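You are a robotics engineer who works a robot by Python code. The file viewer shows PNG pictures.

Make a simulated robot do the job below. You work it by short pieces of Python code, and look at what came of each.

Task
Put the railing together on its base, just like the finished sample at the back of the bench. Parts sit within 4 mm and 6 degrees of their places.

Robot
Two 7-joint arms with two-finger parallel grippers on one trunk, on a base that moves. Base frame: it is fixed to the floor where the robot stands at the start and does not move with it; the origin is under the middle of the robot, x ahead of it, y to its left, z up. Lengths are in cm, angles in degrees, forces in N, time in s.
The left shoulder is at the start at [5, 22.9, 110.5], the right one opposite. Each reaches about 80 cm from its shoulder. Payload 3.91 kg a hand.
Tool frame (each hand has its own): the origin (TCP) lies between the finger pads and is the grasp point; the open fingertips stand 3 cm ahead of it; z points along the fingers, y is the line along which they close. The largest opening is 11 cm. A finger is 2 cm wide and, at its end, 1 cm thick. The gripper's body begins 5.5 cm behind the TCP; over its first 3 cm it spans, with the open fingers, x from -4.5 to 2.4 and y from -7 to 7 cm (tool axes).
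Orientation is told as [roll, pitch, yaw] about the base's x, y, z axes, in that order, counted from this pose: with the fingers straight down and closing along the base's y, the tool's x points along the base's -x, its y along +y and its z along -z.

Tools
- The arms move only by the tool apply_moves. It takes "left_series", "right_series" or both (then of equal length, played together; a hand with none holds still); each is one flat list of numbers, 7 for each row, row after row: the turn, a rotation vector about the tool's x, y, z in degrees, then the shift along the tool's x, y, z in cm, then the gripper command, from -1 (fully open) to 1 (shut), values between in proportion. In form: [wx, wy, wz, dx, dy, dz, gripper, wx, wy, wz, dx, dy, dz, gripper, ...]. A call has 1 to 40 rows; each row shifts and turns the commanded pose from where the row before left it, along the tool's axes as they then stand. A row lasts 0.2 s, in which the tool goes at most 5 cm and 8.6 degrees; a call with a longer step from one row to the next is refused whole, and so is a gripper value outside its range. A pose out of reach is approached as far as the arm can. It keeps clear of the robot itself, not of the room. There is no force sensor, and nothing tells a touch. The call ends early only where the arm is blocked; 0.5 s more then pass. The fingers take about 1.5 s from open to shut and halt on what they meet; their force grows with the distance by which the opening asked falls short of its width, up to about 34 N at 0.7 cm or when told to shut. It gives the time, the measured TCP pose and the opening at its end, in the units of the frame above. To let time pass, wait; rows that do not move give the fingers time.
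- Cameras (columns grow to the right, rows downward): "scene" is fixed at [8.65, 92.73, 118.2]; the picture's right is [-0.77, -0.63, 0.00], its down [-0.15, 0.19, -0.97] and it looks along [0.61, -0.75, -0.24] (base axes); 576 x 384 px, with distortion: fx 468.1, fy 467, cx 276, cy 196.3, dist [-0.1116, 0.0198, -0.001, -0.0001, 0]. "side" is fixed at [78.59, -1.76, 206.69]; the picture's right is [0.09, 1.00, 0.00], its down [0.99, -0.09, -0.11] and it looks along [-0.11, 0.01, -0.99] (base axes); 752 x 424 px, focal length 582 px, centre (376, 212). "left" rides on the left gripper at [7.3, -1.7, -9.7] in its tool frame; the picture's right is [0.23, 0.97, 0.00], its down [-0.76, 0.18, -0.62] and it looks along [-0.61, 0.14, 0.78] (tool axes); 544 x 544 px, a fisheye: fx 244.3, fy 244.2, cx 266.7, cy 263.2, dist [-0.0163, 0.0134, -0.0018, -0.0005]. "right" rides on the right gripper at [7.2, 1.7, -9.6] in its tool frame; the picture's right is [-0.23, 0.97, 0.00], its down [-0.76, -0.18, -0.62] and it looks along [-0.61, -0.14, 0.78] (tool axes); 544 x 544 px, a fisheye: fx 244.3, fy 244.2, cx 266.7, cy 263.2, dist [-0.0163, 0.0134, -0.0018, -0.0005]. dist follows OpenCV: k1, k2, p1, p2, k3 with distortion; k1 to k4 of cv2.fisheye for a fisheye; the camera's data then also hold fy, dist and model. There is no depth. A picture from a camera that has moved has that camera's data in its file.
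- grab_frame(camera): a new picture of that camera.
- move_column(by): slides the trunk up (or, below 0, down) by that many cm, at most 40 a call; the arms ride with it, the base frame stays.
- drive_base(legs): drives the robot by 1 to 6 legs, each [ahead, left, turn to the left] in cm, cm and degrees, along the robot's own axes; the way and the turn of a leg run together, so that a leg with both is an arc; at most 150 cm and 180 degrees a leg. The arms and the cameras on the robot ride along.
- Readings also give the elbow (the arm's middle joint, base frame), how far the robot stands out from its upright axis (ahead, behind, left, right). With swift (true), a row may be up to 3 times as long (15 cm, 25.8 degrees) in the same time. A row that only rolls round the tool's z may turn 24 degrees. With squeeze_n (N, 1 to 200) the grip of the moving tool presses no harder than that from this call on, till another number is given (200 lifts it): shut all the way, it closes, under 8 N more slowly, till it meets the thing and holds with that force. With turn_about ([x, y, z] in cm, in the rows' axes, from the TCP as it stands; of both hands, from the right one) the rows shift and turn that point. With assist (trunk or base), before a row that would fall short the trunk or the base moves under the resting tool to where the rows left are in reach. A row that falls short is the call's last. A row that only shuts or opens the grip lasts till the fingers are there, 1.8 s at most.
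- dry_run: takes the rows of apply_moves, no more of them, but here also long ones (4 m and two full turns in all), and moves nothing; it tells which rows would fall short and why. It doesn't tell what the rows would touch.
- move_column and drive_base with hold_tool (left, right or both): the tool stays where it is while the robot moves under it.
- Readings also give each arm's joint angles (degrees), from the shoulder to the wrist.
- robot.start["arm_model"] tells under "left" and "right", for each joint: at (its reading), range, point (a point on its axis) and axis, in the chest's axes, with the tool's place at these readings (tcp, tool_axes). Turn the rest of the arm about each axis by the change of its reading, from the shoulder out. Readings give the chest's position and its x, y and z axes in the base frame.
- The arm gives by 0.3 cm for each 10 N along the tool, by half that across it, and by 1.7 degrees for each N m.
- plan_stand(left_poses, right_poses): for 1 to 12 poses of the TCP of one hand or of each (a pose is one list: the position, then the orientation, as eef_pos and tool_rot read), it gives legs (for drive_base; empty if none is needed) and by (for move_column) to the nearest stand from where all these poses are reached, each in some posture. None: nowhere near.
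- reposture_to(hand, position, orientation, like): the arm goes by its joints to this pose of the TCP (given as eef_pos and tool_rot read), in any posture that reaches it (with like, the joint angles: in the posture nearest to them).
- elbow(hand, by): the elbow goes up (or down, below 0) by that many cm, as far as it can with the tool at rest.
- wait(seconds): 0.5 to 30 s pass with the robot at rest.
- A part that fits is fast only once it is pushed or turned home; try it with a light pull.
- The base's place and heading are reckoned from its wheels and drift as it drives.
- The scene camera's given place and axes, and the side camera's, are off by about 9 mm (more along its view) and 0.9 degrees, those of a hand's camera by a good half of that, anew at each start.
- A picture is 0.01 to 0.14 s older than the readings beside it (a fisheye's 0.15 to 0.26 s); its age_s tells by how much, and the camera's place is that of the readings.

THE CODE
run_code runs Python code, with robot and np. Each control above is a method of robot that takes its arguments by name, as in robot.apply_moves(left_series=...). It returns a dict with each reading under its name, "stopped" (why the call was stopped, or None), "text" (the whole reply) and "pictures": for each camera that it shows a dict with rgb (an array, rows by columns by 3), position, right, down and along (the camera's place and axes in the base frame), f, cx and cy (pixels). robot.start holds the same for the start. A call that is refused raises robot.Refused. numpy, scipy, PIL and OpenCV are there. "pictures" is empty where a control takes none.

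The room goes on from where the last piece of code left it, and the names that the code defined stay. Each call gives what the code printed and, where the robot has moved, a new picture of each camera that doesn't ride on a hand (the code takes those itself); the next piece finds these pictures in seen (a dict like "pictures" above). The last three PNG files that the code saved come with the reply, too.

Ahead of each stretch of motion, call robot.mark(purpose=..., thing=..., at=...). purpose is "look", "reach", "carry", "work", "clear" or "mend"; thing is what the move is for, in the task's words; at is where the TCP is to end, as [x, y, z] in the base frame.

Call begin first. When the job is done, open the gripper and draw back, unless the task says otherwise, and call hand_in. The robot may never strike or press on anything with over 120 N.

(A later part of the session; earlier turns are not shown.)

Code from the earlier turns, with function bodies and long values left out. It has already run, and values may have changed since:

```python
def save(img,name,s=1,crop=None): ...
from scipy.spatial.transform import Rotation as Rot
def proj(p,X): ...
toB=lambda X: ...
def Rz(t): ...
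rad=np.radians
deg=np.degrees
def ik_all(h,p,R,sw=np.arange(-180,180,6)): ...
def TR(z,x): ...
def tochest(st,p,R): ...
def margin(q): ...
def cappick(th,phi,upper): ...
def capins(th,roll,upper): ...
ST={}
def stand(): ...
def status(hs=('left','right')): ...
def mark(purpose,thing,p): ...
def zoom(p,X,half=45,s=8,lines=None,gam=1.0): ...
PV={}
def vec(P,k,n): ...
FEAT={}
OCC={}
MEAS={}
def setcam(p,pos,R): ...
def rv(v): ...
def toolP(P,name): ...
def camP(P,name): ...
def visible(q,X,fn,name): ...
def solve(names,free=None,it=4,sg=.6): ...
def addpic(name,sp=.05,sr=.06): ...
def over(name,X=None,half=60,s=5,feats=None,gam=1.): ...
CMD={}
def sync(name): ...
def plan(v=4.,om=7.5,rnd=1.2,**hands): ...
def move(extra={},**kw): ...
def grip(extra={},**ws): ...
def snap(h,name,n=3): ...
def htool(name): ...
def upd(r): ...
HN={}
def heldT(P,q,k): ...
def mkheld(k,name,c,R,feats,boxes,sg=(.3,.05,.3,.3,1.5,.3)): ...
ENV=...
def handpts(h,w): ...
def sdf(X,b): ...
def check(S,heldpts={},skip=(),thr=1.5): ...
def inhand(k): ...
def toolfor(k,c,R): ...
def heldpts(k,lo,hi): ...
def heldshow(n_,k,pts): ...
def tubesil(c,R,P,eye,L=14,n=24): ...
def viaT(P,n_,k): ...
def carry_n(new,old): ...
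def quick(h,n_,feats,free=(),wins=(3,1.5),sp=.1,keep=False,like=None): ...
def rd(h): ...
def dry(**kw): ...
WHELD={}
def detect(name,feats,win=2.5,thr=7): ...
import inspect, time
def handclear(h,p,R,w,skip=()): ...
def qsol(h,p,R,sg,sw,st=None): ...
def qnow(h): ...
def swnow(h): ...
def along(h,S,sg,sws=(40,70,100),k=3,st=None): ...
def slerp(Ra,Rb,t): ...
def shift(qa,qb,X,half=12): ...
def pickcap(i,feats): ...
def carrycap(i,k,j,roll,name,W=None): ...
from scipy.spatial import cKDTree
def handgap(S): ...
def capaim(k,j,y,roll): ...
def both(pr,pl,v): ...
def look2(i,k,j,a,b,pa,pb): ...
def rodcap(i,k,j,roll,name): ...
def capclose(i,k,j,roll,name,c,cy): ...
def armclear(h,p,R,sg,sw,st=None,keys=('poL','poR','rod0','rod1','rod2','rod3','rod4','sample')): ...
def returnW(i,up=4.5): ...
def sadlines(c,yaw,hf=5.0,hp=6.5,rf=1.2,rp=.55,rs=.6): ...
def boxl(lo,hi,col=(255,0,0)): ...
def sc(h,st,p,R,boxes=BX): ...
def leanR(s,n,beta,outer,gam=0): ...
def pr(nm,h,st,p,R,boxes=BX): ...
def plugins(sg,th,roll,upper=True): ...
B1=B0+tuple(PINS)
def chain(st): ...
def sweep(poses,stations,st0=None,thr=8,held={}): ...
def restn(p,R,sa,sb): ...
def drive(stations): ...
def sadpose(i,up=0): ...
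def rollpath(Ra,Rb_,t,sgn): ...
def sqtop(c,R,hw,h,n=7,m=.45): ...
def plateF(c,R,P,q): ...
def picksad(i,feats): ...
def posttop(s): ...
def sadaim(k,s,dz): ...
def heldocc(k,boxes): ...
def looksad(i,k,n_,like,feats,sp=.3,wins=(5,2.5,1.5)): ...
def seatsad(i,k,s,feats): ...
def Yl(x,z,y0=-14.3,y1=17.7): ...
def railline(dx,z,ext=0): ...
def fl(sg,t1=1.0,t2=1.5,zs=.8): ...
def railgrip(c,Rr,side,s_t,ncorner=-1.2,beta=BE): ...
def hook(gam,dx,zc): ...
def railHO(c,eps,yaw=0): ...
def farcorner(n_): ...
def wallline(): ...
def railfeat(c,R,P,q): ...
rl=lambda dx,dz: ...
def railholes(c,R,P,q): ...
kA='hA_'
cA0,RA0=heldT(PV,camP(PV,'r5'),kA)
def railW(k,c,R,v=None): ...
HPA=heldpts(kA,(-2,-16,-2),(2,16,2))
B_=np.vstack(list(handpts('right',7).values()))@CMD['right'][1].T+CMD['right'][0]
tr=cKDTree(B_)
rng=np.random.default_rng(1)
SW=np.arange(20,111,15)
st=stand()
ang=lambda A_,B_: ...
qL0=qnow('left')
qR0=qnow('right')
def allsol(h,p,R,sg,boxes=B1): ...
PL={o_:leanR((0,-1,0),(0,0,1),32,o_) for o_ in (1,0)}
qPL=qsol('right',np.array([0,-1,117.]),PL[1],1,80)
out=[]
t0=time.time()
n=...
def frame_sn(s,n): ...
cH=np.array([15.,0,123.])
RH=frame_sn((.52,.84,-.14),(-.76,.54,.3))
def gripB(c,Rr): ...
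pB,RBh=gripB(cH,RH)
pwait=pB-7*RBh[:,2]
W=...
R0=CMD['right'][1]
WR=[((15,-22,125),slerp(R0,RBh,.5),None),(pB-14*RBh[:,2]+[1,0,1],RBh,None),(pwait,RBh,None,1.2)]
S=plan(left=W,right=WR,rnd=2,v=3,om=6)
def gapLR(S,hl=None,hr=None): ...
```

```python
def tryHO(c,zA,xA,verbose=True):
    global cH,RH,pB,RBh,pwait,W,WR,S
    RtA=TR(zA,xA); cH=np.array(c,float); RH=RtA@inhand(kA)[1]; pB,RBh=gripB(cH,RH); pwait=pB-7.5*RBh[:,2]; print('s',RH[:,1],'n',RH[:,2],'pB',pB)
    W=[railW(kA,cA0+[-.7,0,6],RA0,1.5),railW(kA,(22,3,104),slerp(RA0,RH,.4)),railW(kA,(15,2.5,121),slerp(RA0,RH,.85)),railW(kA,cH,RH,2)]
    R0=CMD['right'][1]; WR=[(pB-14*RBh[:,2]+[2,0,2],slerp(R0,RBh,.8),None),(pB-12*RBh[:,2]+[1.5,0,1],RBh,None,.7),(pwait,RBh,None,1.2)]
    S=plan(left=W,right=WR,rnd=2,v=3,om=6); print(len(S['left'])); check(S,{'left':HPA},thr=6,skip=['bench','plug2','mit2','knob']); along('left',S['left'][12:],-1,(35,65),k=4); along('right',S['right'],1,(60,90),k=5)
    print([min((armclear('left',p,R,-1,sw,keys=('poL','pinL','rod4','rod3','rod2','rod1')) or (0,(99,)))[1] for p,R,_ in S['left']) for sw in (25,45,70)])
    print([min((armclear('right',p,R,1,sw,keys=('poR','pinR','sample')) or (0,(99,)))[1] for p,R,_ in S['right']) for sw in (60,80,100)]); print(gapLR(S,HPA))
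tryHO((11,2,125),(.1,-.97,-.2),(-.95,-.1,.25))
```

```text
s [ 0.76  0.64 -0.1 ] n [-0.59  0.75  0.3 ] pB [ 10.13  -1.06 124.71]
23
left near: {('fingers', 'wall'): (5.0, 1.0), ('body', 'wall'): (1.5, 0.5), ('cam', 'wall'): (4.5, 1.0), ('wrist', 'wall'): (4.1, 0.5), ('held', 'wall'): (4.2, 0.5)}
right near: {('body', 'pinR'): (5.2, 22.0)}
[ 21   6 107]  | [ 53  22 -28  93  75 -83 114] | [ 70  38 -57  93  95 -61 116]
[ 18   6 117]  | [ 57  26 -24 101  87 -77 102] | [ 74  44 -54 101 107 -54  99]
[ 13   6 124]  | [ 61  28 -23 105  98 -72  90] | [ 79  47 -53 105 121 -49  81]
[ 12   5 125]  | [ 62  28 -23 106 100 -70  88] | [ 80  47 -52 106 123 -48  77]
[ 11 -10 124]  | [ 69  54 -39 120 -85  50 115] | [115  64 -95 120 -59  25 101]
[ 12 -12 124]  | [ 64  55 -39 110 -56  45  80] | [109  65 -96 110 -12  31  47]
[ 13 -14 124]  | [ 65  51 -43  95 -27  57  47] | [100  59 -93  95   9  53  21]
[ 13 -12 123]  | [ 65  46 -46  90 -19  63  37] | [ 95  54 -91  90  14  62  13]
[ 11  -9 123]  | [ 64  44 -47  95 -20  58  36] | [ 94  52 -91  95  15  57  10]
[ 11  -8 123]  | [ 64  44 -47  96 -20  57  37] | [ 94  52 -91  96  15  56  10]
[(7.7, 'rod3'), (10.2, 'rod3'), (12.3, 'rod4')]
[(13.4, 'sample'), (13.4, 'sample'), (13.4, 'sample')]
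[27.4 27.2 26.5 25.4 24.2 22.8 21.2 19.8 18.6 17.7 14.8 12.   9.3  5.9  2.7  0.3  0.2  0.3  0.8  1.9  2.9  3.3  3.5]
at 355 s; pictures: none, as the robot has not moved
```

```python
pwait=pB-9*RBh[:,2]
W=[railW(kA,cA0+[-.7,0,6],RA0,1.5),railW(kA,(21.5,4,104),slerp(RA0,RH,.55)),railW(kA,(15,5,120),slerp(RA0,RH,.97)),railW(kA,cH,RH,2)]
R0=CMD['right'][1]; WR=[(pB-16*RBh[:,2]+[2,0,2],slerp(R0,RBh,.8),None),(pB-14.5*RBh[:,2]+[1.5,0,1],RBh,None,.3),(pwait,RBh,None,1.4)]
S=plan(left=W,right=WR,rnd=2,v=3,om=6); print(len(S['left'])); check(S,{'left':HPA},thr=6,skip=['bench','plug2','mit2','knob']); along('left',S['left'],-1,(30,65),k=4); print(gapLR(S,HPA))
print([min((armclear('left',p,R,-1,sw,keys=('poL','pinL','rod4','rod3','rod2','rod1')) or (0,(99,)))[1] for p,R,_ in S['left']) for sw in (25,35,45,70)],swnow('left'))
print([min((armclear('right',p,R,1,sw,keys=('poR','pinR','sample')) or (0,(99,)))[1] for p,R,_ in S['right']) for sw in (60,80,100)])
```

```text
26
left near: {('fingers', 'wall'): (5.0, 1.0), ('body', 'wall'): (1.5, 0.5), ('cam', 'wall'): (4.5, 1.0), ('wrist', 'wall'): (4.1, 0.5), ('held', 'wall'): (4.2, 0.5), ('held', 'pinR'): (5.9, 19.0)}
right near: {('cam', 'sample'): (4.9, 13.5), ('body', 'pinR'): (5.6, 25.0)}
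[27  4 84]  | [ 52   5 -33  50  56 -79 119] | [ 63  15 -67  50  86 -65 124]
[26  4 88]  | [ 53   7 -32  57  56 -84 124] | [ 65  18 -66  57  86 -68 129]
[25  5 94]  | [ 50  13 -29  75  61 -86 120] | [ 66  27 -63  75  87 -65 126]
[ 22   7 102]  | [ 47  19 -24  89  70 -83 107] | [ 65  37 -58  89  94 -58 110]
[ 20   8 110]  | [ 48  24 -19  97  83 -79  93] | [ 67  44 -54  97 107 -53  90]
[ 16   8 119]  | [ 54  26 -18 101  96 -76  82] | [ 73  48 -52 101 123 -50  72]
[ 12   6 125]  | [ 60  25 -19 106  97 -75  88] | [ 79  47 -52 106 123 -48  77]
[ 12   5 125]  | [ 60  24 -19 106  97 -74  88] | [ 80  47 -52 106 123 -48  77]
[27.4 27.2 26.6 25.6 24.5 23.4 22.3 21.4 20.9 20.5 18.7 16.8 14.5 11.8  9.3  7.   5.1  3.8  3.2  3.6  4.7  5.2  5.2  4.8  4.8  4.7]
[(7.7, 'rod3'), (9.1, 'rod3'), (10.2, 'rod3'), (12.3, 'rod4')] 35.0
[(12.9, 'sample'), (12.9, 'sample'), (12.9, 'sample')]
at 355 s; pictures: none, as the robot has not moved
```

```python
mark('carry','handrail',W[-1][0]); move(left=W,right=WR,rnd=2,v=3,om=6); status()
snap('left','h1L'); addpic('h1L',.3,.2); carry_n('h1L','r5'); HN[kA].append('h1L')
for win in (6,3,1.5): detect('h1L',['silhA','holehA'],win); o=solve(['h1L'],[kA],it=2)
print(o,vec(PV,kA,6))
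snap('right','h1R'); addpic('h1R',.3,.2); carry_n('h1R','d2i')
cW,RW_=viaT(PV,'h1L',kA); print(cW,RW_[:,1],RW_[:,2])
def railbox(c,R): 
    L_=[(c+Yl(a,b,-16,16)@R.T,(255,0,0)) for a in (2,-2) for b in (2,-2)]
    return L_+[(c+np.array([[2,y,2],[2,y,-2],[-2,y,-2],[-2,y,2],[2,y,2.]])@R.T,(0,255,0)) for y in (16,-16)]
save(over('h1L',(272,230),230,2,['silhA','holehA']),'a.png'); save(zoom(camP(PV,'h1R'),(272,230),230,2,railbox(cW,RW_)),'b.png')
```

```text
left rows 25 err [0.77 0.46 0.02] [ 0.25  0.54 -0.41] w 3.99
right rows 25 err [ 0.27  0.43 -0.09] [ 0.07 -0.01  0.1 ] w 6.96
left [ 12.74   5.9  125.33] z [0.091, -0.974, -0.206] x [-0.957, -0.143, 0.252] w 3.99 q [59, 19, -13, 104, 93, -82, 88] elb [ -1.  33. 103.]
right [ 11.31  -9.4  122.83] z [-0.104, 0.974, 0.2] x [0.958, 0.152, -0.244] w 6.96 q [62, 43, -44, 94, -22, 59, 38] elb [-10. -42. 107.]
stand [-34.07   2.82  -3.59 116.53] t 360.8
{'h1L': (40, 0.37)} [-0.08  0.22  0.06 -0.15  0.07  0.3 ]
[ 11.37   2.44 125.09] [ 0.76  0.64 -0.11] [-0.58  0.75  0.3 ]
at 361 s; pictures: scene, side, a.png, b.png
```

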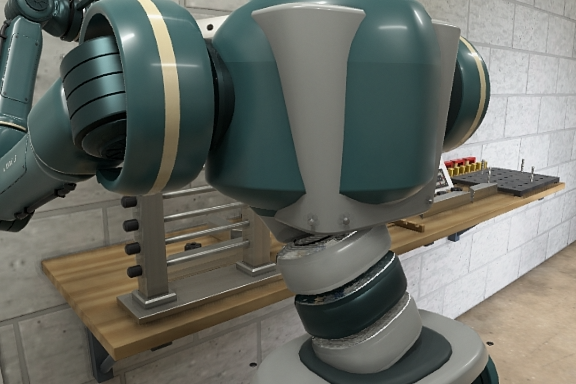

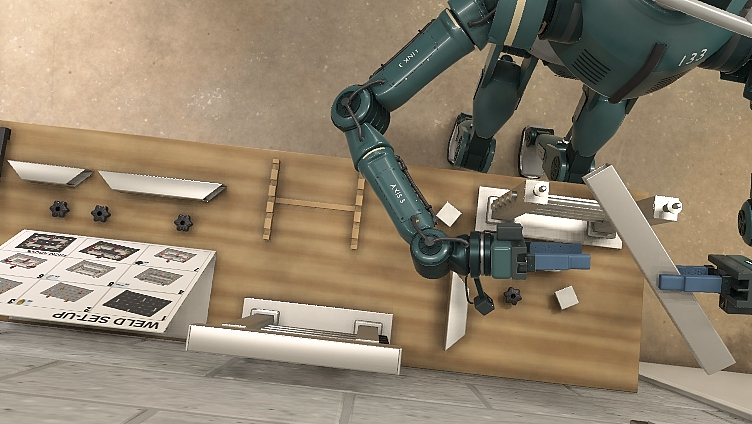

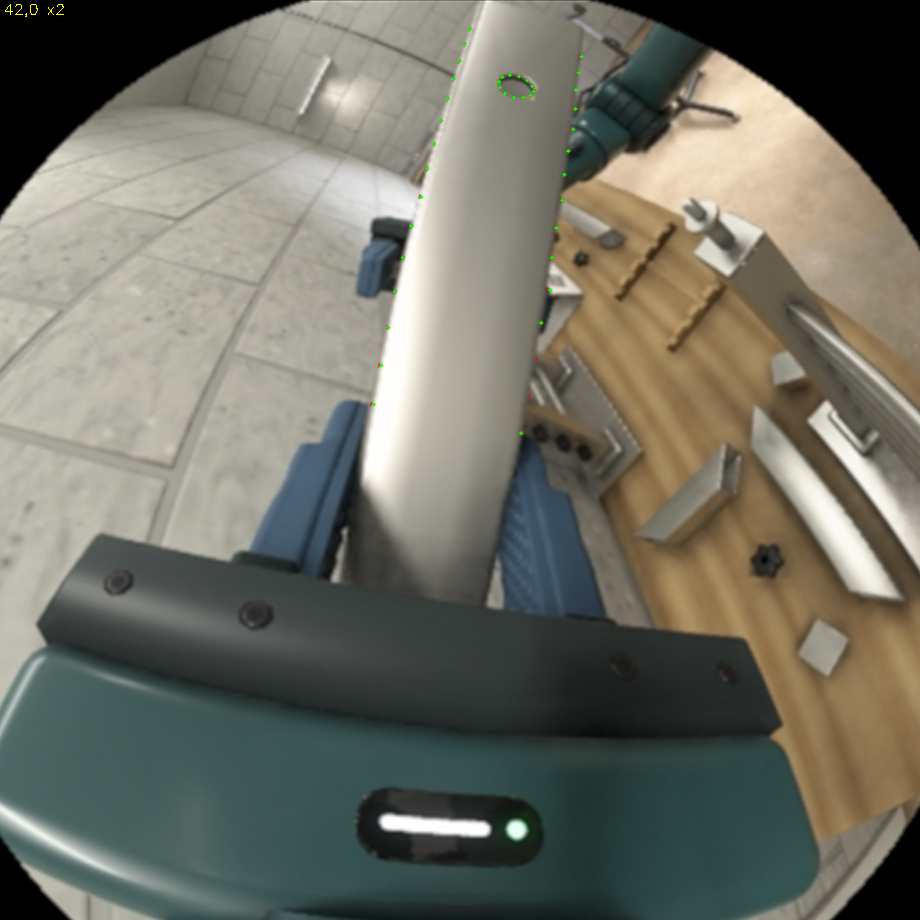

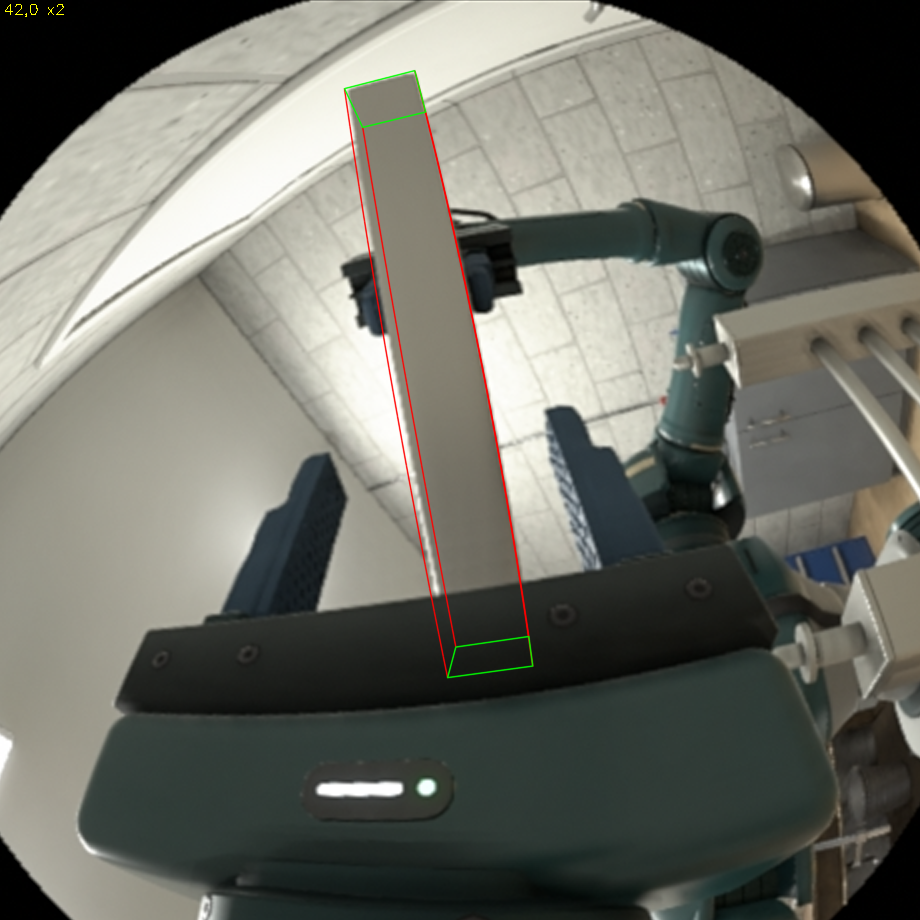

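```python
def railend(c,R,P,q):
    """far silhouette edge of each end"""
    e=(q['position']-c)@R; X=[];T=[]
    for y in (16,-16):
        if e[1]*np.sign(y)<16 and abs(e[2])>2.5:
            zz=2*np.sign(e[2])
        else: zz=-2*np.sign(e[2])
        for u in np.linspace(-1.5,1.5,7): X.append([u,y,zz]); T.append([1,0,0])
    return np.array(X)@R.T+c,np.array(T,float)@R.T
WRAIL=[cW,RW_]
FEAT['silwr']=lambda P,q:tubesil(*WRAIL,P,q['position'],16,30); FEAT['endwr']=lambda P,q:railend(*WRAIL,P,q)
for win in (5,2.5,1.5): detect('h1R',['silwr','endwr'],win); o=solve(['h1R'],['h1Rn'],it=2)
print(o,vec(PV,'h1Rn',6)); sync('h1R'); sync('h1L')
pB,RBh=gripB(cW,RW_); tA=CMD['left'][0]; print('A at',(tA-cW)@RW_,'B at',(pB-cW)@RW_)
mark('reach','handrail',pB); move(v=1.6,right=[(pB-4*RBh[:,2],RBh,6.4),(pB,RBh,6.,1.)])
quick('right','h2R',['silwr','endwr'],wins=(5,2.5,1.5),sp=.3,like='h1R'); t,R=toolP(PV,'h2R'); print('B now',(t-cW)@RW_,deg(Rot.from_matrix(RBh.T@R).as_rotvec())); sync('h2R')
save(over('h2R',(272,200),200,2,['silwr','endwr']),'a.png')
```

```text
{'h1R': (59, 0.32)} [-0.21 -0.8  -0.11 -0.04 -0.23  0.01]
A at [0.06 2.71 1.94] B at [ 0.   -2.6  -1.85]
right rows 11 err [0.24 1.05 0.22] [0.28 0.2  0.09] w 6.03
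h2R (37, 0.27) n [-0.13 -0.93 -0.35 -0.04 -0.25 -0.01]
B now [-0.01 -2.48 -1.82] [ 0.18 -0.12  0.  ]
at 364 s; pictures: scene, side, a.png
```

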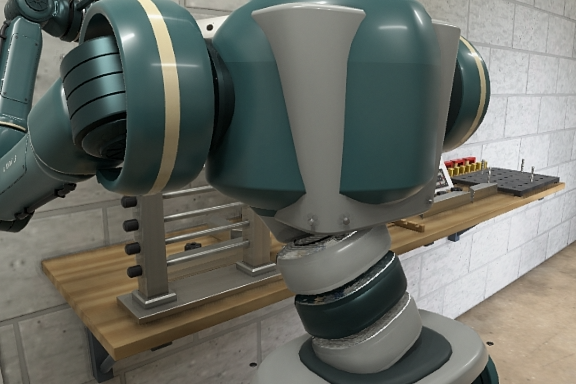

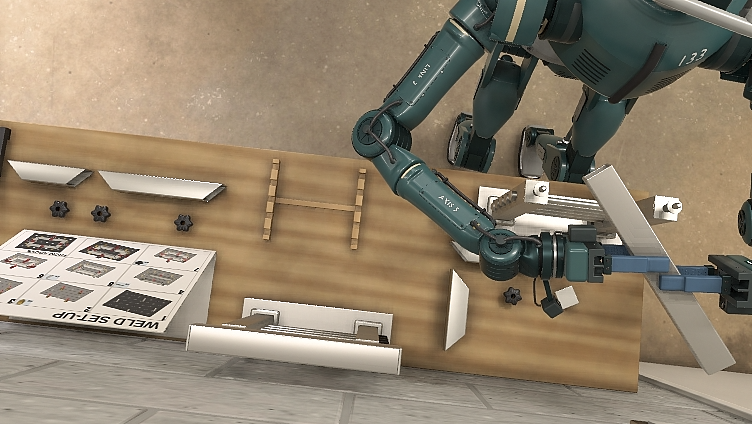

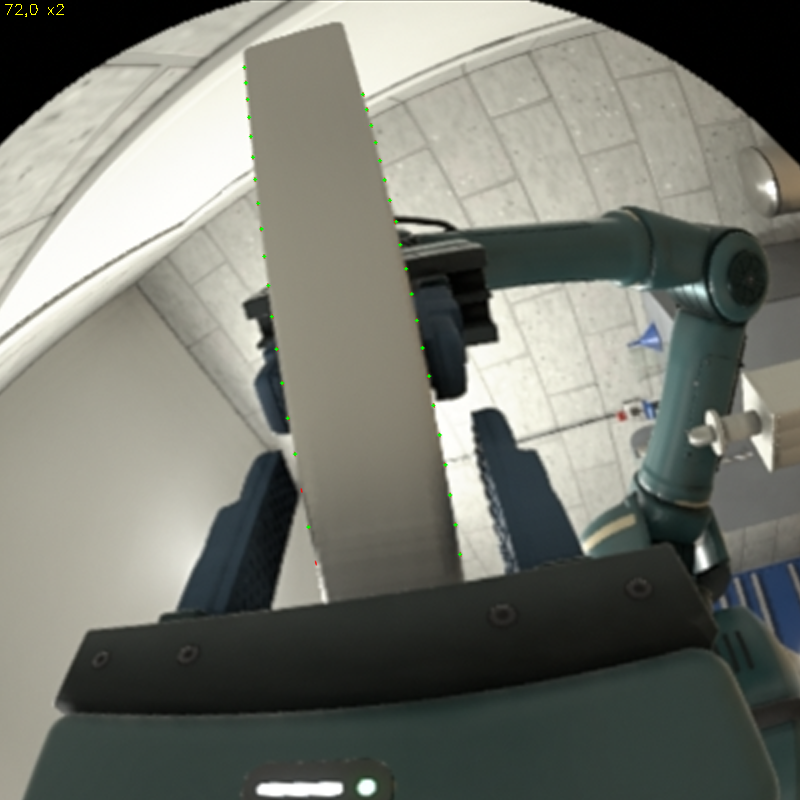

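```python
grip(right=0)
assert 3.85<ST['right_gripper_width']<4.1
snap('left','h3L'); addpic('h3L',.3,.2); carry_n('h3L','h1L'); HN[kA].append('h3L')
snap('right','h3R'); addpic('h3R',.3,.2); carry_n('h3R','h2R')
mark('clear','handrail',CMD['left'][0]-9*CMD['left'][1][:,2]); b=rd('right'); grip(left=6.5); print('right sag',rd('right')-b)
WHELD['left']=0; WHELD['right']=4
snap('right','h4R'); addpic('h4R',.3,.2); carry_n('h4R','h2R'); snap('left','h4L'); addpic('h4L',.3,.2); carry_n('h4L','h1L')
kB='hB_'; mkheld(kB,'h3R',cW,RW_,{'silhB':lambda c,R,P,q:tubesil(c,R,P,q['position'],16,30),'endhB':railend},[],sg=(.25,.15,.25,.3,.7,.3)); HN[kB].append('h4R')
def detect_any(name,feats,win):
    global visible
    v0=visible; visible=lambda q,X,fn,name:(np.linalg.norm(proj(q,X)-[q['cx'],q['cy']],axis=1)<262)&(proj(q,X)[:,1]>4)&(proj(q,X)[:,1]<200)
    try: detect(name,feats,win)
    finally: visible=v0
for win in (6,3,1.5): detect('h4R',['silhB'],win); detect_any('h4R',['endhB'],win); o=solve(['h4R'],[kB],it=2)
print(o,vec(PV,kB,6),{f:len(m) for f,m in MEAS['h4R'].items()}); c0,R0=inhand(kB); print('TCP in rail',-c0@R0,R0.round(3))
save(over('h4R',(272,150),150,3,['silhB','endhB']),'a.png')
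```

```text
right w 3.99 err [0.18 0.92 0.22]
left w 6.46 err [0.34 0.27 0.09]
right sag [-0.04 -0.16 -0.2 ]
{'h4R': (37, 0.2)} [ 0.16 -0.06 -0.02  0.07 -0.16 -0.11] {'silhB': 30, 'endhB': 7}
TCP in rail [-0.04 -2.68 -1.82] [[ 0.    0.85 -0.53]
 [-1.    0.   -0.  ]
 [-0.    0.53  0.85]]
at 365 s; pictures: scene, side, a.png
```

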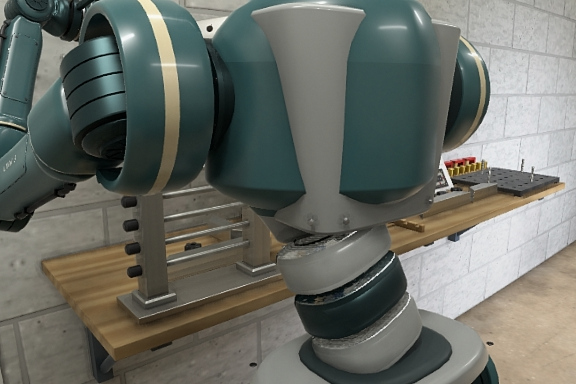

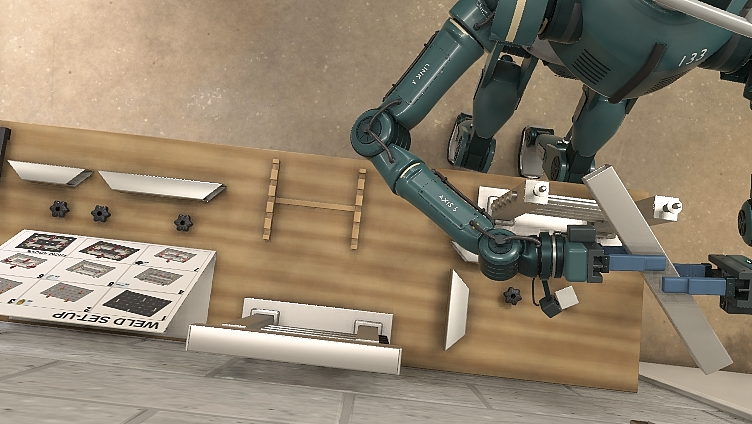

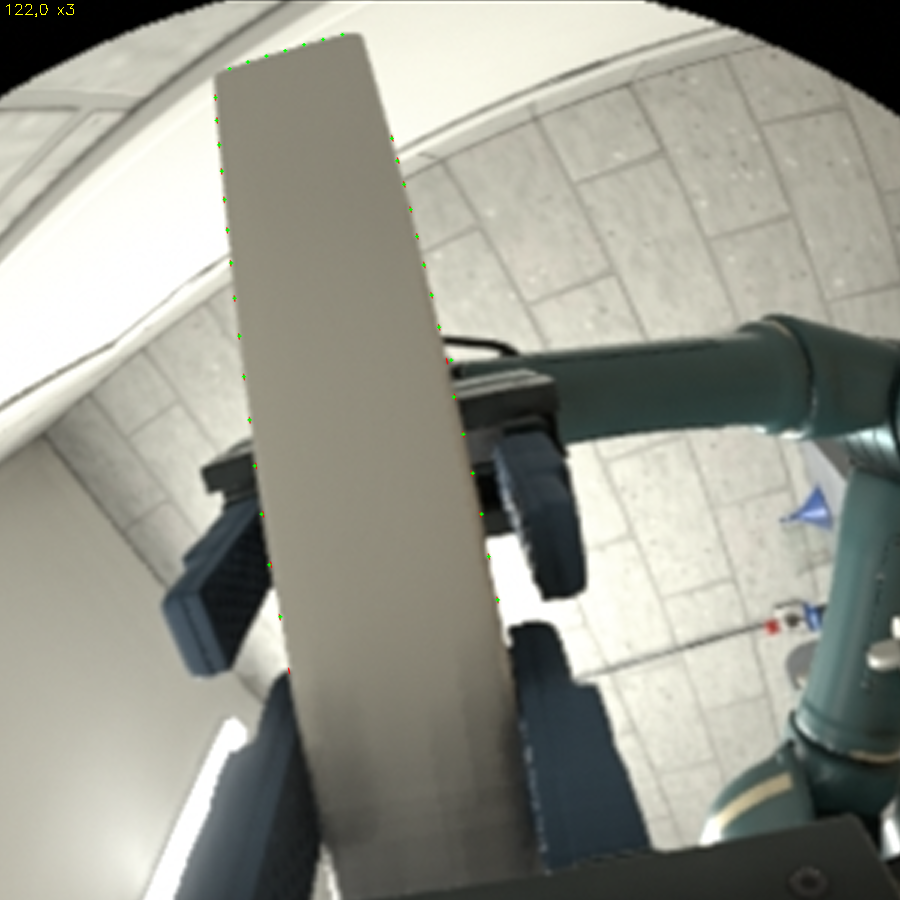

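```python
st=stand(); KE=('poL','pinL','rod4','rod3','rod2','rod1'); P2=np.array([PV['plug20'],PV['plug21'],79.72]); y2=PV['plug22']; print(P2,y2,swnow('left'))
for th in (0,20,35):
    for ph,up in (((y2+180,1),(y2+90,1)) if th==0 else ((y2-90,1),(y2-90,0),(y2+180,1),(y2+180,0))):
        R=cappick(th,ph,up); p=P2+[0,0,2.4]-R@[0,0,2.4]; s=''
        for sw in (40,60,80,100):
            a=armclear('left',p,R,-1,sw,keys=KE); s+=' | '+('NO' if a is None else '%.1f %s'%(a[1][0],a[2][3:]))
        print(th,round(ph),up,s,handclear('left',p,R,5.6,skip=['plug2',('fingers','bench')]))
for th in (0,20,35):
    for ro in (0,90,180,-90):
      for up in ((1,) if th==0 else (1,0)):
        R=capins(th,ro,up); p=np.array([0,16.3,114.3])-R@[0,0,2.4]; s=''
        for sw in (30,60,90):
            a=armclear('left',p,R,-1,sw,keys=KE); s+=' | '+('NO' if a is None else '%s'%(a[2][3:]))
        print('ins',th,ro,up,'cam',R[:,0].round(1),s)
```

```text
[16.74  4.7  79.72] 27.565093507780023 20.0
0 208 1  | 4.4 [  76   40 -105   77] | 6.8 [ 76  57 -96  85] | 8.4 [ 76  73 -84  91] | 8.8 [ 76  88 -72  93] (2.7, 'fingers', 'mit1')
0 118 1  | 4.4 [  76   40 -105  -13] | 6.8 [ 76  57 -96  -5] | 8.4 [ 76  73 -84   1] | 8.8 [ 76  88 -72   3] (1.2, 'fingers', 'mit1')
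20 -62 1  | 6.2 [ 91  45 -89 167] | NO | NO | NO (0.6, 'fingers', 'mit1')
20 -62 0  | 6.2 [ 91  45 -89 -13] | 8.0 [ 91  57 -77  -4] | 9.0 [ 91  69 -64   3] | 9.4 [ 91  81 -51   7] (0.6, 'fingers', 'mit1')
20 208 1  | 6.8 [  57   57 -106   68] | 9.0 [ 57  76 -97  72] | 10.4 [ 57  93 -87  73] | 11.4 [ 57 111 -78  71] (2.6, 'fingers', 'mit1')
20 208 0  | 6.8 [  57   57 -106 -112] | 9.0 [  57   76  -97 -108] | 10.4 [  57   93  -87 -107] | 11.4 [  57  111  -78 -109] (2.6, 'fingers', 'mit1')
35 -62 1  | 7.2 [ 97  49 -73 162] | NO | NO | 9.2 [  97   72  -33 -170] (0.3, 'fingers', 'mit1')
35 -62 0  | 7.2 [ 97  49 -73 -18] | 8.3 [ 97  58 -61  -8] | 9.0 [ 97  65 -47   1] | 9.2 [ 97  72 -33  10] (0.3, 'fingers', 'mit1')
35 208 1  | 6.2 [  32   67 -107   57] | 7.5 [  32   86 -101   58] | 8.5 [ 32 105 -96  57] | 9.3 [ 32 125 -91  55] (1.0, 'wrist', 'wall')
35 208 0  | 6.2 [  32   67 -107 -123] | 7.5 [  32   86 -101 -122] | 8.5 [  32  105  -96 -123] | 9.3 [  32  125  -91 -125] (1.0, 'wrist', 'wall')
ins 0 0 1 cam [ 0.  0. -1.]  | [128 124 -77 -39] | [128 145 -57 -60] | NO
ins 0 90 1 cam [ 1.  0. -0.]  | [ 128  124  -77 -129] | [ 128  145  -57 -150] | NO
ins 0 180 1 cam [0. 0. 1.]  | [128 124 -77 141] | [128 145 -57 120] | NO
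ins 0 -90 1 cam [-1.  0. -0.]  | [128 124 -77  51] | [128 145 -57  30] | NO
ins 20 0 1 cam [ 0.   0.3 -0.9]  | [128 116 -89 -25] | [128 132 -67 -41] | [128 159 -51 -67]
ins 20 0 0 cam [ 0.  -0.3  0.9]  | [128 116 -89 155] | [128 132 -67 139] | [128 159 -51 113]
ins 20 90 1 cam [ 0.9  0.3 -0. ]  | [ 143  108  -65 -118] | [ 143  127  -39 -135] | NO
ins 20 90 0 cam [-0.9 -0.3  0. ]  | [143 108 -65  62] | [143 127 -39  45] | NO
ins 20 180 1 cam [0.  0.3 0.9]  | [126 136 -68 124] | [126 162 -53  97] | NO
ins 20 180 0 cam [-0.  -0.3 -0.9]  | [126 136 -68 -56] | [126 162 -53 -83] | NO
ins 20 -90 1 cam [-0.9  0.3 -0. ]  | [114 135 -91  45] | [114 154 -76  24] | NO
ins 20 -90 0 cam [ 0.9 -0.3  0. ]  | [ 114  135  -91 -135] | [ 114  154  -76 -156] | NO
ins 35 0 1 cam [ 0.   0.6 -0.8]  | [ 127  112 -100  -15] | [127 125 -76 -29] | [127 147 -57 -50]
ins 35 0 0 cam [ 0.  -0.6  0.8]  | [ 127  112 -100  165] | [127 125 -76 151] | [127 147 -57 130]
ins 35 90 1 cam [ 0.8  0.6 -0. ]  | NO | NO | NO
ins 35 90 0 cam [-0.8 -0.6  0. ]  | NO | NO | NO
ins 35 180 1 cam [0.  0.6 0.8]  | [124 148 -63 108] | NO | [ 124 -152  -61   48]
ins 35 180 0 cam [-0.  -0.6 -0.8]  | [124 148 -63 -72] | NO | [ 124 -152  -61 -132]
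ins 35 -90 1 cam [-0.8  0.6 -0. ]  | [ 104  141 -101   42] | [104 158 -89  21] | NO
ins 35 -90 0 cam [ 0.8 -0.6  0. ]  | [ 104  141 -101 -138] | [ 104  158  -89 -159] | NO
at 365 s; pictures: none, as the robot has not moved
```

```python
sync('h4L'); sync('h4R'); p0,R0=CMD['left']
move(v=2.5,left=[(p0-9.5*R0[:,2],None,6.5)])
def plugpose(i,th,ph,up=0,depth=.72):
    c=np.array([PV['plug%d0'%i],PV['plug%d1'%i],PV['zb']]); R=cappick(th,ph,True); d=np.array([np.cos(rad(ph)),np.sin(rad(ph)),0])
    return c+[0,0,2.55-depth+up]-d*.75*(th>0)-R@np.array([-1.*(th>0),0,3]),R
PH2=y2+180; ph_,Rh=plugpose(2,20,PH2,5); mark('reach','left end plug',plugpose(2,20,PH2)[0])
E0=toB(ST['left_elbow']); print(E0,swnow('left'),armclear('left',*CMD['left'],-1,75))
r=upd(robot.elbow(hand='left',by=float(armclear('left',*CMD['left'],-1,75)[0][2]-E0[2]))); status(('left',)); print(swnow('left'))
p0,R0=CMD['left']; W=[((15,17,108),slerp(R0,Rh,.5),5.8),((17,9,94),slerp(R0,Rh,.92),None),(ph_,Rh,None,2.5)]
S=plan(left=W,right=[(CMD['right'][0],None,None)],rnd=2); check({'left':S['left']},thr=4); along('left',S['left'],-1,(60,90),k=3); HPB=heldpts(kB,(-2,-16,-2),(2,16,2)); print(gapLR(S,None,HPB))
print([min((armclear('left',p,R,-1,sw,keys=KE) or (0,(99,)))[1] for p,R,_ in S['left']) for sw in (30,45,60,75,90)])
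```

```text
left rows 7 err [ 0.35  0.06 -0.27] [0.05 0.31 0.16] w 6.46
[ -2.13  37.94 104.14] 20.0 (array([-11.,  51., 119.]), (29.1, 'poL'), array([ 96,  64, -70, 103, 150, -52,  58]))
left [ 11.75  15.01 127.57] z [0.096, -0.974, -0.205] x [-0.957, -0.147, 0.25] w 6.46 q [96, 64, -70, 103, 151, -53, 57] elb [-11.  51. 119.]
stand [-34.07   2.82  -3.59 116.69] t 369.9
75.0
left near: {}
[ 11  15 128]  | [ 76  57 -43 103 134 -60  70] | NO
[ 13  16 121]  | [ 72  55 -42 101 127 -70  71] | [114  63 -99 101 155 -55  51]
[ 14  16 111]  | [ 67  49 -45  96 112 -85  73] | [101  57 -93  96 135 -66  60]
[ 16  13 101]  | [ 66  36 -52  87  96 -96  77] | [ 91  42 -90  87 118 -76  71]
[17  8 93]  | [  66   20  -60   71   83 -102   78] | [ 84  24 -91  71 107 -84  76]
[17  5 90]  | [  66   12  -63   61   79 -102   76] | [ 81  15 -93  61 105 -86  76]
[17  5 90]  | [  66   12  -63   61   79 -102   76] | [ 81  15 -93  61 105 -86  76]
[5.3 5.  3.9 2.4 3.7 4.4 4.4 4.9 5.9 4.4 2.6 2.5 4.4 6.2 7.3 7.7]
[(17.3, 'rod4'), (8.2, 'rod4'), (9.9, 'rod4'), (11.5, 'poL'), (12.0, 'poL')]
at 370 s; pictures: scene, side
```

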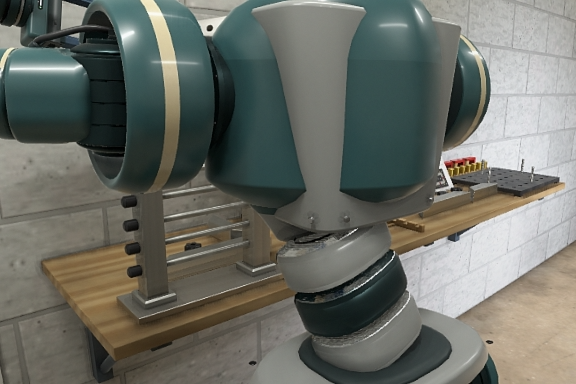

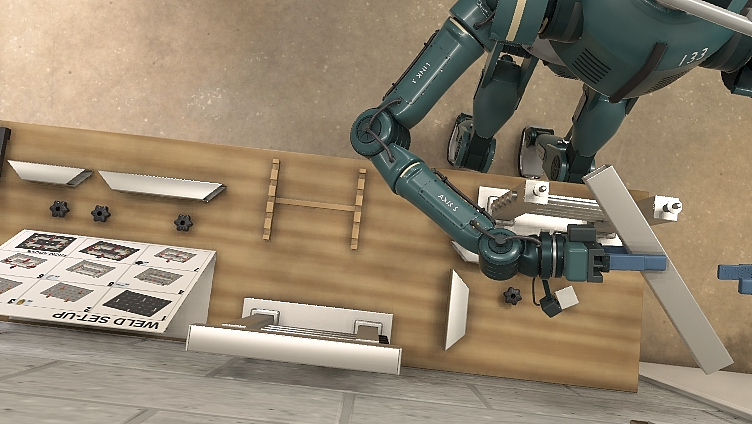

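```python
W=[((12,20,119),slerp(R0,Rh,.15),5.8),((14,19,104),slerp(R0,Rh,.5),None),((16.5,11,91.5),slerp(R0,Rh,.88),None),(ph_,Rh,None,2.2)]
S=plan(left=W,right=[(CMD['right'][0],None,None)],rnd=2); check({'left':S['left']},thr=4); g=gapLR(S,None,HPB); print(g)
print([min((armclear('left',p,R,-1,sw,keys=KE) or (0,(99,)))[1] for p,R,_ in S['left']) for sw in (45,60,75)])
if g.min()>3.8:
    move(left=W,rnd=2); status(); print(swnow('left'),armclear('left',*plugpose(2,20,PH2),-1,swnow('left'),keys=KE))
    FP=['base','mit1','mit2','plug2','bench','silwpL']
    quick('left','p2a',FP,wins=(5,2.5,1.5),sp=.3,like='r5'); save(over('p2a',(260,200),190,2,FP),'a.png')
```

```text
left near: {}
[ 5.3  5.3  5.3  5.   5.6  8.   8.3  8.8  9.1 10.   7.9  5.7  5.5  6.2  7.1  7.5  7.7]
[(8.2, 'rod4'), (9.9, 'rod4'), (11.5, 'poL')]
left rows 16 err [ 0.03  0.16 -0.38] [-0.23  0.44  0.04] w 5.73
left [17.51  5.24 89.34] z [-0.31, -0.162, -0.937] x [-0.83, -0.434, 0.35] w 5.73 q [87, 15, -102, 62, 114, -82, 74] elb [  3.  30. 114.]
right [ 10.68   0.28 124.84] z [-0.088, 0.977, 0.194] x [0.956, 0.138, -0.261] w 3.99 q [69, 34, -52, 98, -28, 44, 43] elb [ -6. -38. 108.]
stand [-34.07   2.82  -3.59 116.2 ] t 373.6
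100.0 (array([  3.,  28., 111.]), (11.5, 'poL'), array([  82,   13, -104,   57,  111,  -78,   71]))
p2a (114, 0.3) n [-0.28 -0.26 -0.01  0.03 -0.25 -0.02]
at 374 s; pictures: scene, side, a.png
```

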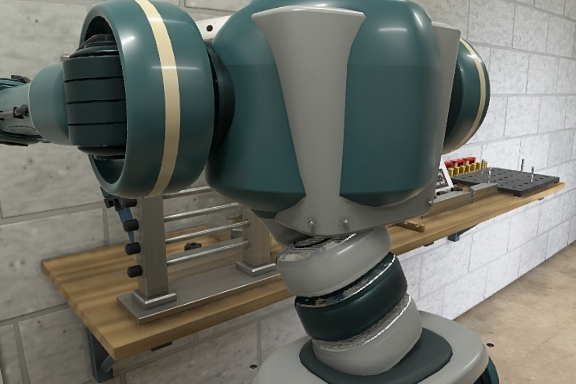

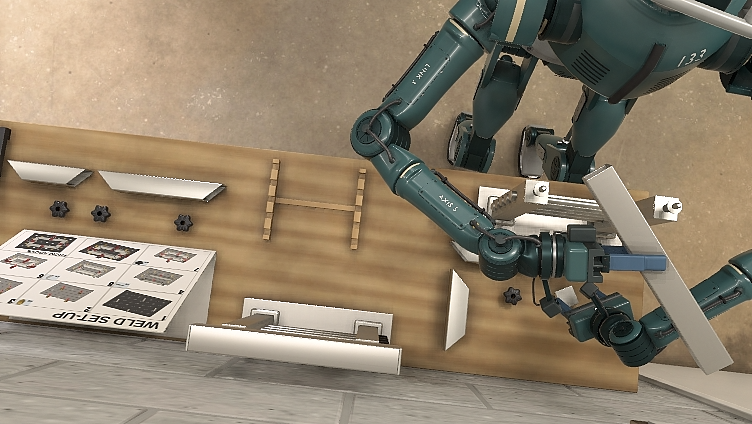

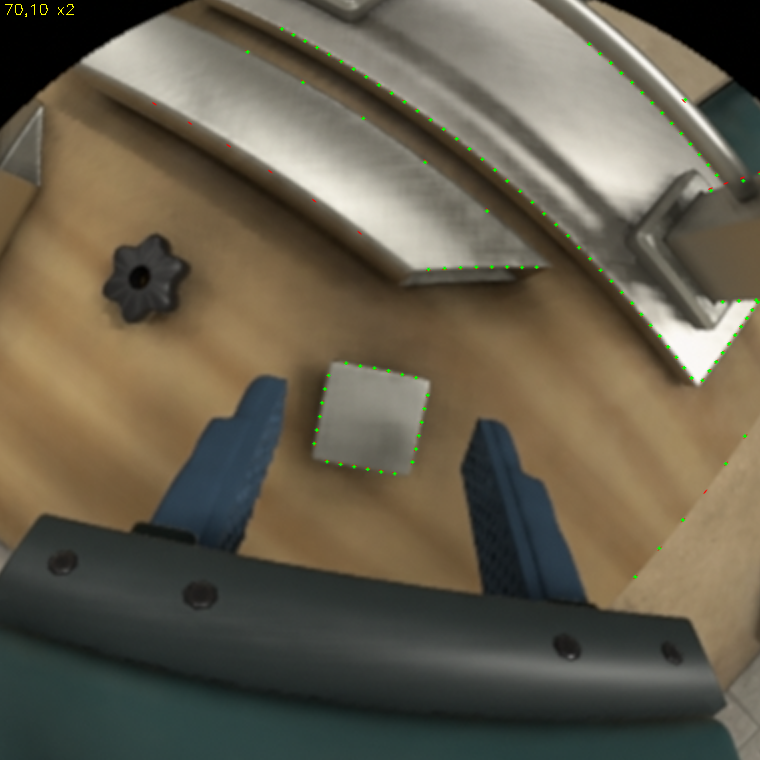

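```python
def plugF(c,R,P,q): return sqtop(c,R,P['plW']/2,P['plH'],12,.25)
def pickplug(h,i,th,ph,feats):
    n0='p%da'%i; sync(n0); p,R=plugpose(i,th,ph); move(v=1.4,**{h:[(p+[0,0,2],R,5.4),(p+[0,0,.05],R,None,.8)]})
    n1='p%db'%i; quick(h,n1,feats,wins=(3,2,1.5),sp=.2,like=n0); t,Rt=toolP(PV,n1); e=t-p; print('off',e,deg(Rot.from_matrix(Rt@R.T).as_rotvec())); sync(n1)
    if np.abs(e[:2]).max()>.45 or abs(e[2])>.2: move(v=.4,**{h:[(p,R,None)]})
    grip(**{h:0}); n_='p%dc'%i; quick(h,n_,[f for f in feats if f!='plug%d'%i],wins=(2.5,1.5),sp=.1,like=n1); k='hp%d_'%i
    t,R=toolP(PV,n_); c=np.array([PV['plug%d0'%i],PV['plug%d1'%i],PV['zb']]); c-=R[:,1]*((c-t)@R[:,1]); yy=R[:,1]*[1,1,0]; yy/=np.linalg.norm(yy); xx=np.cross([0,0,-1.],yy)*-1
    R0=np.array([np.cross(yy,[0,0,1.]),yy,[0,0,1.]]).T
    mkheld(k,n_,c,R0,{'plugh%d'%i:plugF},[],sg=(.15,.04,.1,.3,.5,.3)); OCC.pop('plug%d'%i,None); MEAS[n_]={}
    for win in (4,2,1.5): detect(n_,['plugh%d'%i],win); o=solve([n_],[k],it=2)
    print(k,vec(PV,k,6),o,inhand(k)); sync(n_); ENV.pop('plug%d'%i); WHELD[h]=4; heldocc(k,[((0,0,2.35),(1.9,1.9,.12))]); save(over(n_,(262 if h=='left' else 275,225),65,6,['plugh%d'%i]),'a.png'); return k
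k2=pickplug('left',2,20,PH2,FP); status(('left',))
```

```text
left rows 7 err [0.31 0.27 0.07] [0.16 0.31 0.04] w 5.42
p2b (83, 0.24) n [-0.21 -0.38  0.14  0.05 -0.22 -0.11]
off [0.   0.01 0.18] [ 0.1   0.11 -0.01]
left w 3.92 err [0.33 0.28 0.02]
p2c (58, 0.19) n [-0.22 -0.4   0.05  0.02 -0.23 -0.09]
hp2_ [-0.01  0.   -0.08  0.04 -0.03 -0.05] {'p2c': (29, 0.24)} (array([-0.98,  0.  ,  5.08]), array([[-0.94, -0.  ,  0.34],
       [ 0.  ,  1.  ,  0.  ],
       [-0.34,  0.  , -0.94]]))
left [17.81  5.38 84.91] z [-0.311, -0.154, -0.938] x [-0.833, -0.432, 0.347] w 3.92 q [82, 13, -103, 56, 111, -80, 70] elb [  3.  28. 112.]
stand [-34.07   2.82  -3.59 116.2 ] t 376.5
at 377 s; pictures: scene, side, a.png
```

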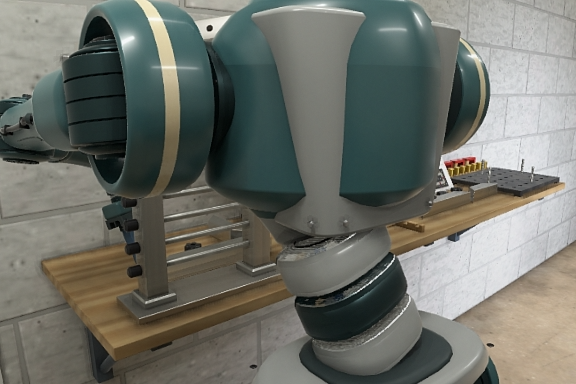

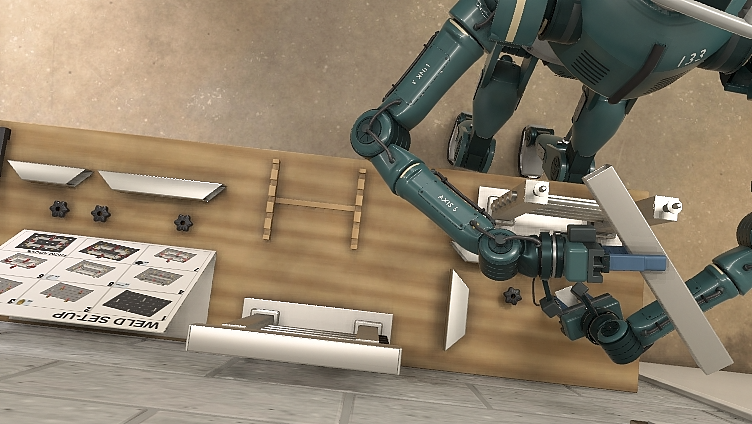

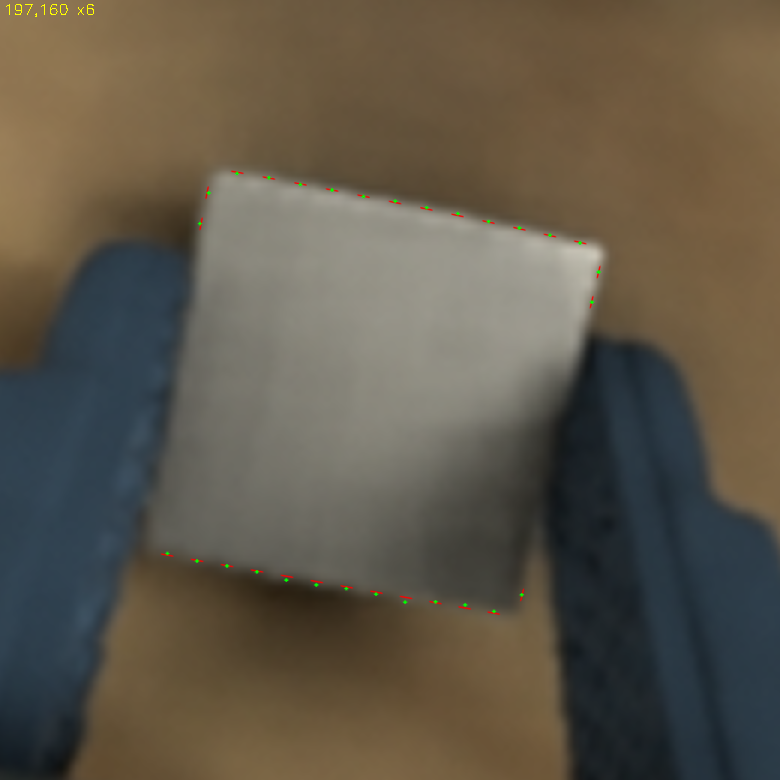

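```python
PINL=posttop('L')[0]; PINR=posttop('R')[0]; ZC=114.25
sdir=(PINL-PINR)*[1,1,0]; RF_=frame_sn(sdir,(0,0,-1)); CF=(PINL+PINR)/2*[1,1,0]+[0,0,ZC]; print(CF,RF_[:,1],np.linalg.norm(sdir))
def plugaim(k,sg,y,roll=0,c=None,Rr=None):
    """foot of the plug at distance y from the rail's middle"""
    c=CF if c is None else c; Rr=RF_ if Rr is None else Rr; c0,R0=inhand(k); Rt=plugins(sg,20,roll); Rp=Rt@R0; a=Rr[:,1]*sg
    cand=[np.array([u,np.cross(a,u),a]).T for u in (Rr[:,0],-Rr[:,0],Rr[:,2],-Rr[:,2])]; Rp=min(cand,key=lambda M:ang(M,Rp)); return toolfor(k,c+a*y,Rp)
pI,RI=plugaim(k2,1,19); print(pI,RI[:,2],RI[:,0])
pw,Rw=np.array([10.,25,111.5]),Rz(rad(-8))@RI
p0,R0=CMD['left']; W=[(p0+[0,.5,4],None,None,1.6),((16,17,95),slerp(R0,Rw,.3),None),((13,24,105),slerp(R0,Rw,.75),None),(pw,Rw,None)]
cB0,RB0_=toolP(PV,'h4R'); cR0=CMD['right'][0]+CMD['right'][1]@inhand(kB)[0]; RR0=CMD['right'][1]@inhand(kB)[1]
WR=[railW(kB,(5,0,124.5),slerp(RR0,RF_,.75)),railW(kB,CF+[0,0,6],RF_),railW(kB,CF+[0,0,3],RF_,1.2)]
S=plan(left=W,right=WR,rnd=2,v=3,om=6); print(len(S['left'])); HP2=heldpts(k2,(-2,-2,0),(2,2,2.55)); check(S,{'right':HPB,'left':HP2},thr=4,skip=['bench']); print(gapLR(S,HP2,HPB))
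along('left',S['left'],-1,(50,75,100),k=4); along('right',S['right'],1,(60,90),k=6)
print([min((armclear('left',p,R,-1,sw,keys=KE) or (0,(99,)))[1] for p,R,_ in S['left']) for sw in (60,80,100)])
qq=setcam(dict(camP(PV,'p2c')),pw+Rw@htool('p2c')['position'],Rw@htool('p2c')['R']); print(proj(qq,np.array([[0,11,113.],[0,16,114],[0,-11,113]])))
```

```text
[ -0.01  -0.03 114.25] [0. 1. 0.] 21.951107509950475
[  0.02  24.08 115.08] [ 0.   -0.94 -0.34] [ 0.    0.34 -0.94]
30
left near: {('fingers', 'mit1'): (2.8, 1.5), ('held', 'mit1'): (2.4, 0.5)}
right near: {('held', 'pinL'): (1.7, 29.0), ('held', 'pinR'): (1.7, 29.0)}
[12.4 12.2 11.6 10.7  9.9  9.3  8.8  8.1  7.6  7.3  7.3  8.   9.3 10.7 12.1 13.2 12.7 12.2 11.9 11.8 11.8 11.5 11.4 11.4 11.8 11.7 10.1  8.4  7.5  7.3]
[18  5 85]  | [  59    8  -55   56   67 -102   71] | [ 70  12 -79  56  89 -91  73] | [  82   12 -104   56  112  -79   71]
[17  6 89]  | [  60   12  -53   65   69 -106   71] | [ 73  18 -77  65  91 -92  74] | [  86   18 -103   65  112  -79   71]
[17 12 92]  | [  55   26  -46   86   71 -104   57] | [ 72  35 -73  86  90 -87  60] | [  92   35 -103   86  108  -70   57]
[16 18 96]  | [ 48  38 -35  98  77 -98  35] | [ 68  50 -66  98  93 -79  37] | [  97   51 -106   98  111  -60   33]
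[ 15  20 100]  | [ 42  45 -26 103  87 -91  12] | [ 64  60 -59 103 103 -71  11] | [ 104   62 -110  103  122  -53    2]
[ 13  23 103]  | [ 38  51 -17 103 101 -87 -13] | [ 58  67 -51 103 118 -68 -20] | [ 110   69 -116  103  140  -53  -34]
[ 12  24 107]  | [ 37  54 -13 100 116 -87 -37] | [ 57  70 -48 100 134 -72 -49] | [ 116   72 -121  100  158  -61  -66]
[ 10  25 111]  | [ 40  55 -14  96 129 -91 -56] | [ 61  71 -50  96 147 -78 -71] | NO
[ 10  25 112]  | [ 40  55 -14  96 130 -91 -57] | [ 61  71 -50  96 148 -79 -72] | NO
[ 11  -1 125]  | [ 69  35 -52  98 -26  46  42] | [ 96  43 -89  98  17  44   9]
[  9  -1 125]  | [ 76  33 -52  91 -31  63  31] | [101  40 -89  91   2  58   6]
[  7  -2 125]  | [ 85  30 -53  87 -40  80  17] | [108  37 -88  87 -13  71  -2]
[  5  -3 125]  | [ 92  28 -51  89 -52  92   4] | [114  36 -85  89 -29  78 -12]
[  1  -3 122]  | [ 91  27 -47 106 -66  98  -2] | [116  38 -79 106 -48  77 -15]
[  0  -3 119]  | [ 86  28 -46 114 -72  98  -3] | [112  40 -78 114 -55  75 -14]
[(9.0, 'rod4'), (10.4, 'rod4'), (11.3, 'poL')]
[[180.53 214.51]
 [159.27 230.62]
 [224.2  202.97]]
at 377 s; pictures: none, as the robot has not moved
```

```python
pw,Rw=np.array([9.,25,112]),Rz(rad(-3))@RI
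W=[(p0+[0,.5,4],None,None,1.6),((16,17,95),slerp(R0,Rw,.3),None),((13,24,105),slerp(R0,Rw,.75),None),(pw,Rw,None)]
if dry(left=W,right=WR,rnd=2,v=3,om=6):
    mark('carry','handrail',toolfor(kB,CF,RF_)[0]); move(left=W,right=WR,rnd=2,v=3,om=6); status()
    FH=['base','mit1','mit2','plug1','bench']
    HN[kB].append('g1R'); heldocc(kB,[((0,0,0),(1.9,16,1.9))])
    quick('right','g1R',FH,wins=(5,2.5,1.5),sp=.3,like='d2i'); M=MEAS['g1R']; MEAS['g1R']={}
    for win in (6,3,1.5): detect('g1R',['silhB'],win); detect_any('g1R',['endhB'],win); o=solve(['g1R'],[kB],it=2)
    print(o,vec(PV,kB,6)); MEAS['g1R'].update(M); c,R=heldshow('g1R',kB,[(0,11,2),(0,-11,2)])
    save(over('g1R',(272,170),170,2,FH+['silhB','endhB']),'a.png')
    snap('left','g1L'); addpic('g1L',.3,.1); carry_n('g1L','p2c'); HN[k2].append('g1L'); save(zoom(camP(PV,'g1L'),(230,220),130,3,railbox(c,R)),'b.png')
```

```text
dry 29 every row is in reach
left rows 29 err [ 0.04  0.28 -0.08] [0.13 0.05 0.29] w 3.92
right rows 29 err [0.1  0.87 0.45] [ 0.37 -0.08 -0.12] w 3.99
left [  9.04  25.28 111.92] z [-0.042, -0.937, -0.347] x [0.016, 0.347, -0.938] w 3.92 q [78, 78, -71, 102, 154, -70, -74] elb [-18.  55. 115.]
right [  0.12  -1.83 119.52] z [0.004, 0.534, -0.845] x [0.001, 0.845, 0.534] w 3.99 q [95, 32, -56, 113, -67, 89, -4] elb [ -4. -37. 119.]
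stand [-34.07   2.82  -3.59 116.12] t 382.9
g1R (47, 0.18) n [-0.25 -0.43 -0.23 -0.01 -0.31 -0.05]
{'g1R': (37, 0.28)} [ 0.18 -0.01  0.21  0.24  0.18 -0.18]
g1R hB_ tool [ -0.18  -2.26 119.25] [array([ -0.13,  11.61, 115.42]), array([ -0.17, -10.38, 115.11])] axes [[-1.0, 0.002, -0.002], [0.001, 1.0, 0.014], [0.002, 0.014, -1.0]]
at 383 s; pictures: scene, side, a.png, b.png
```

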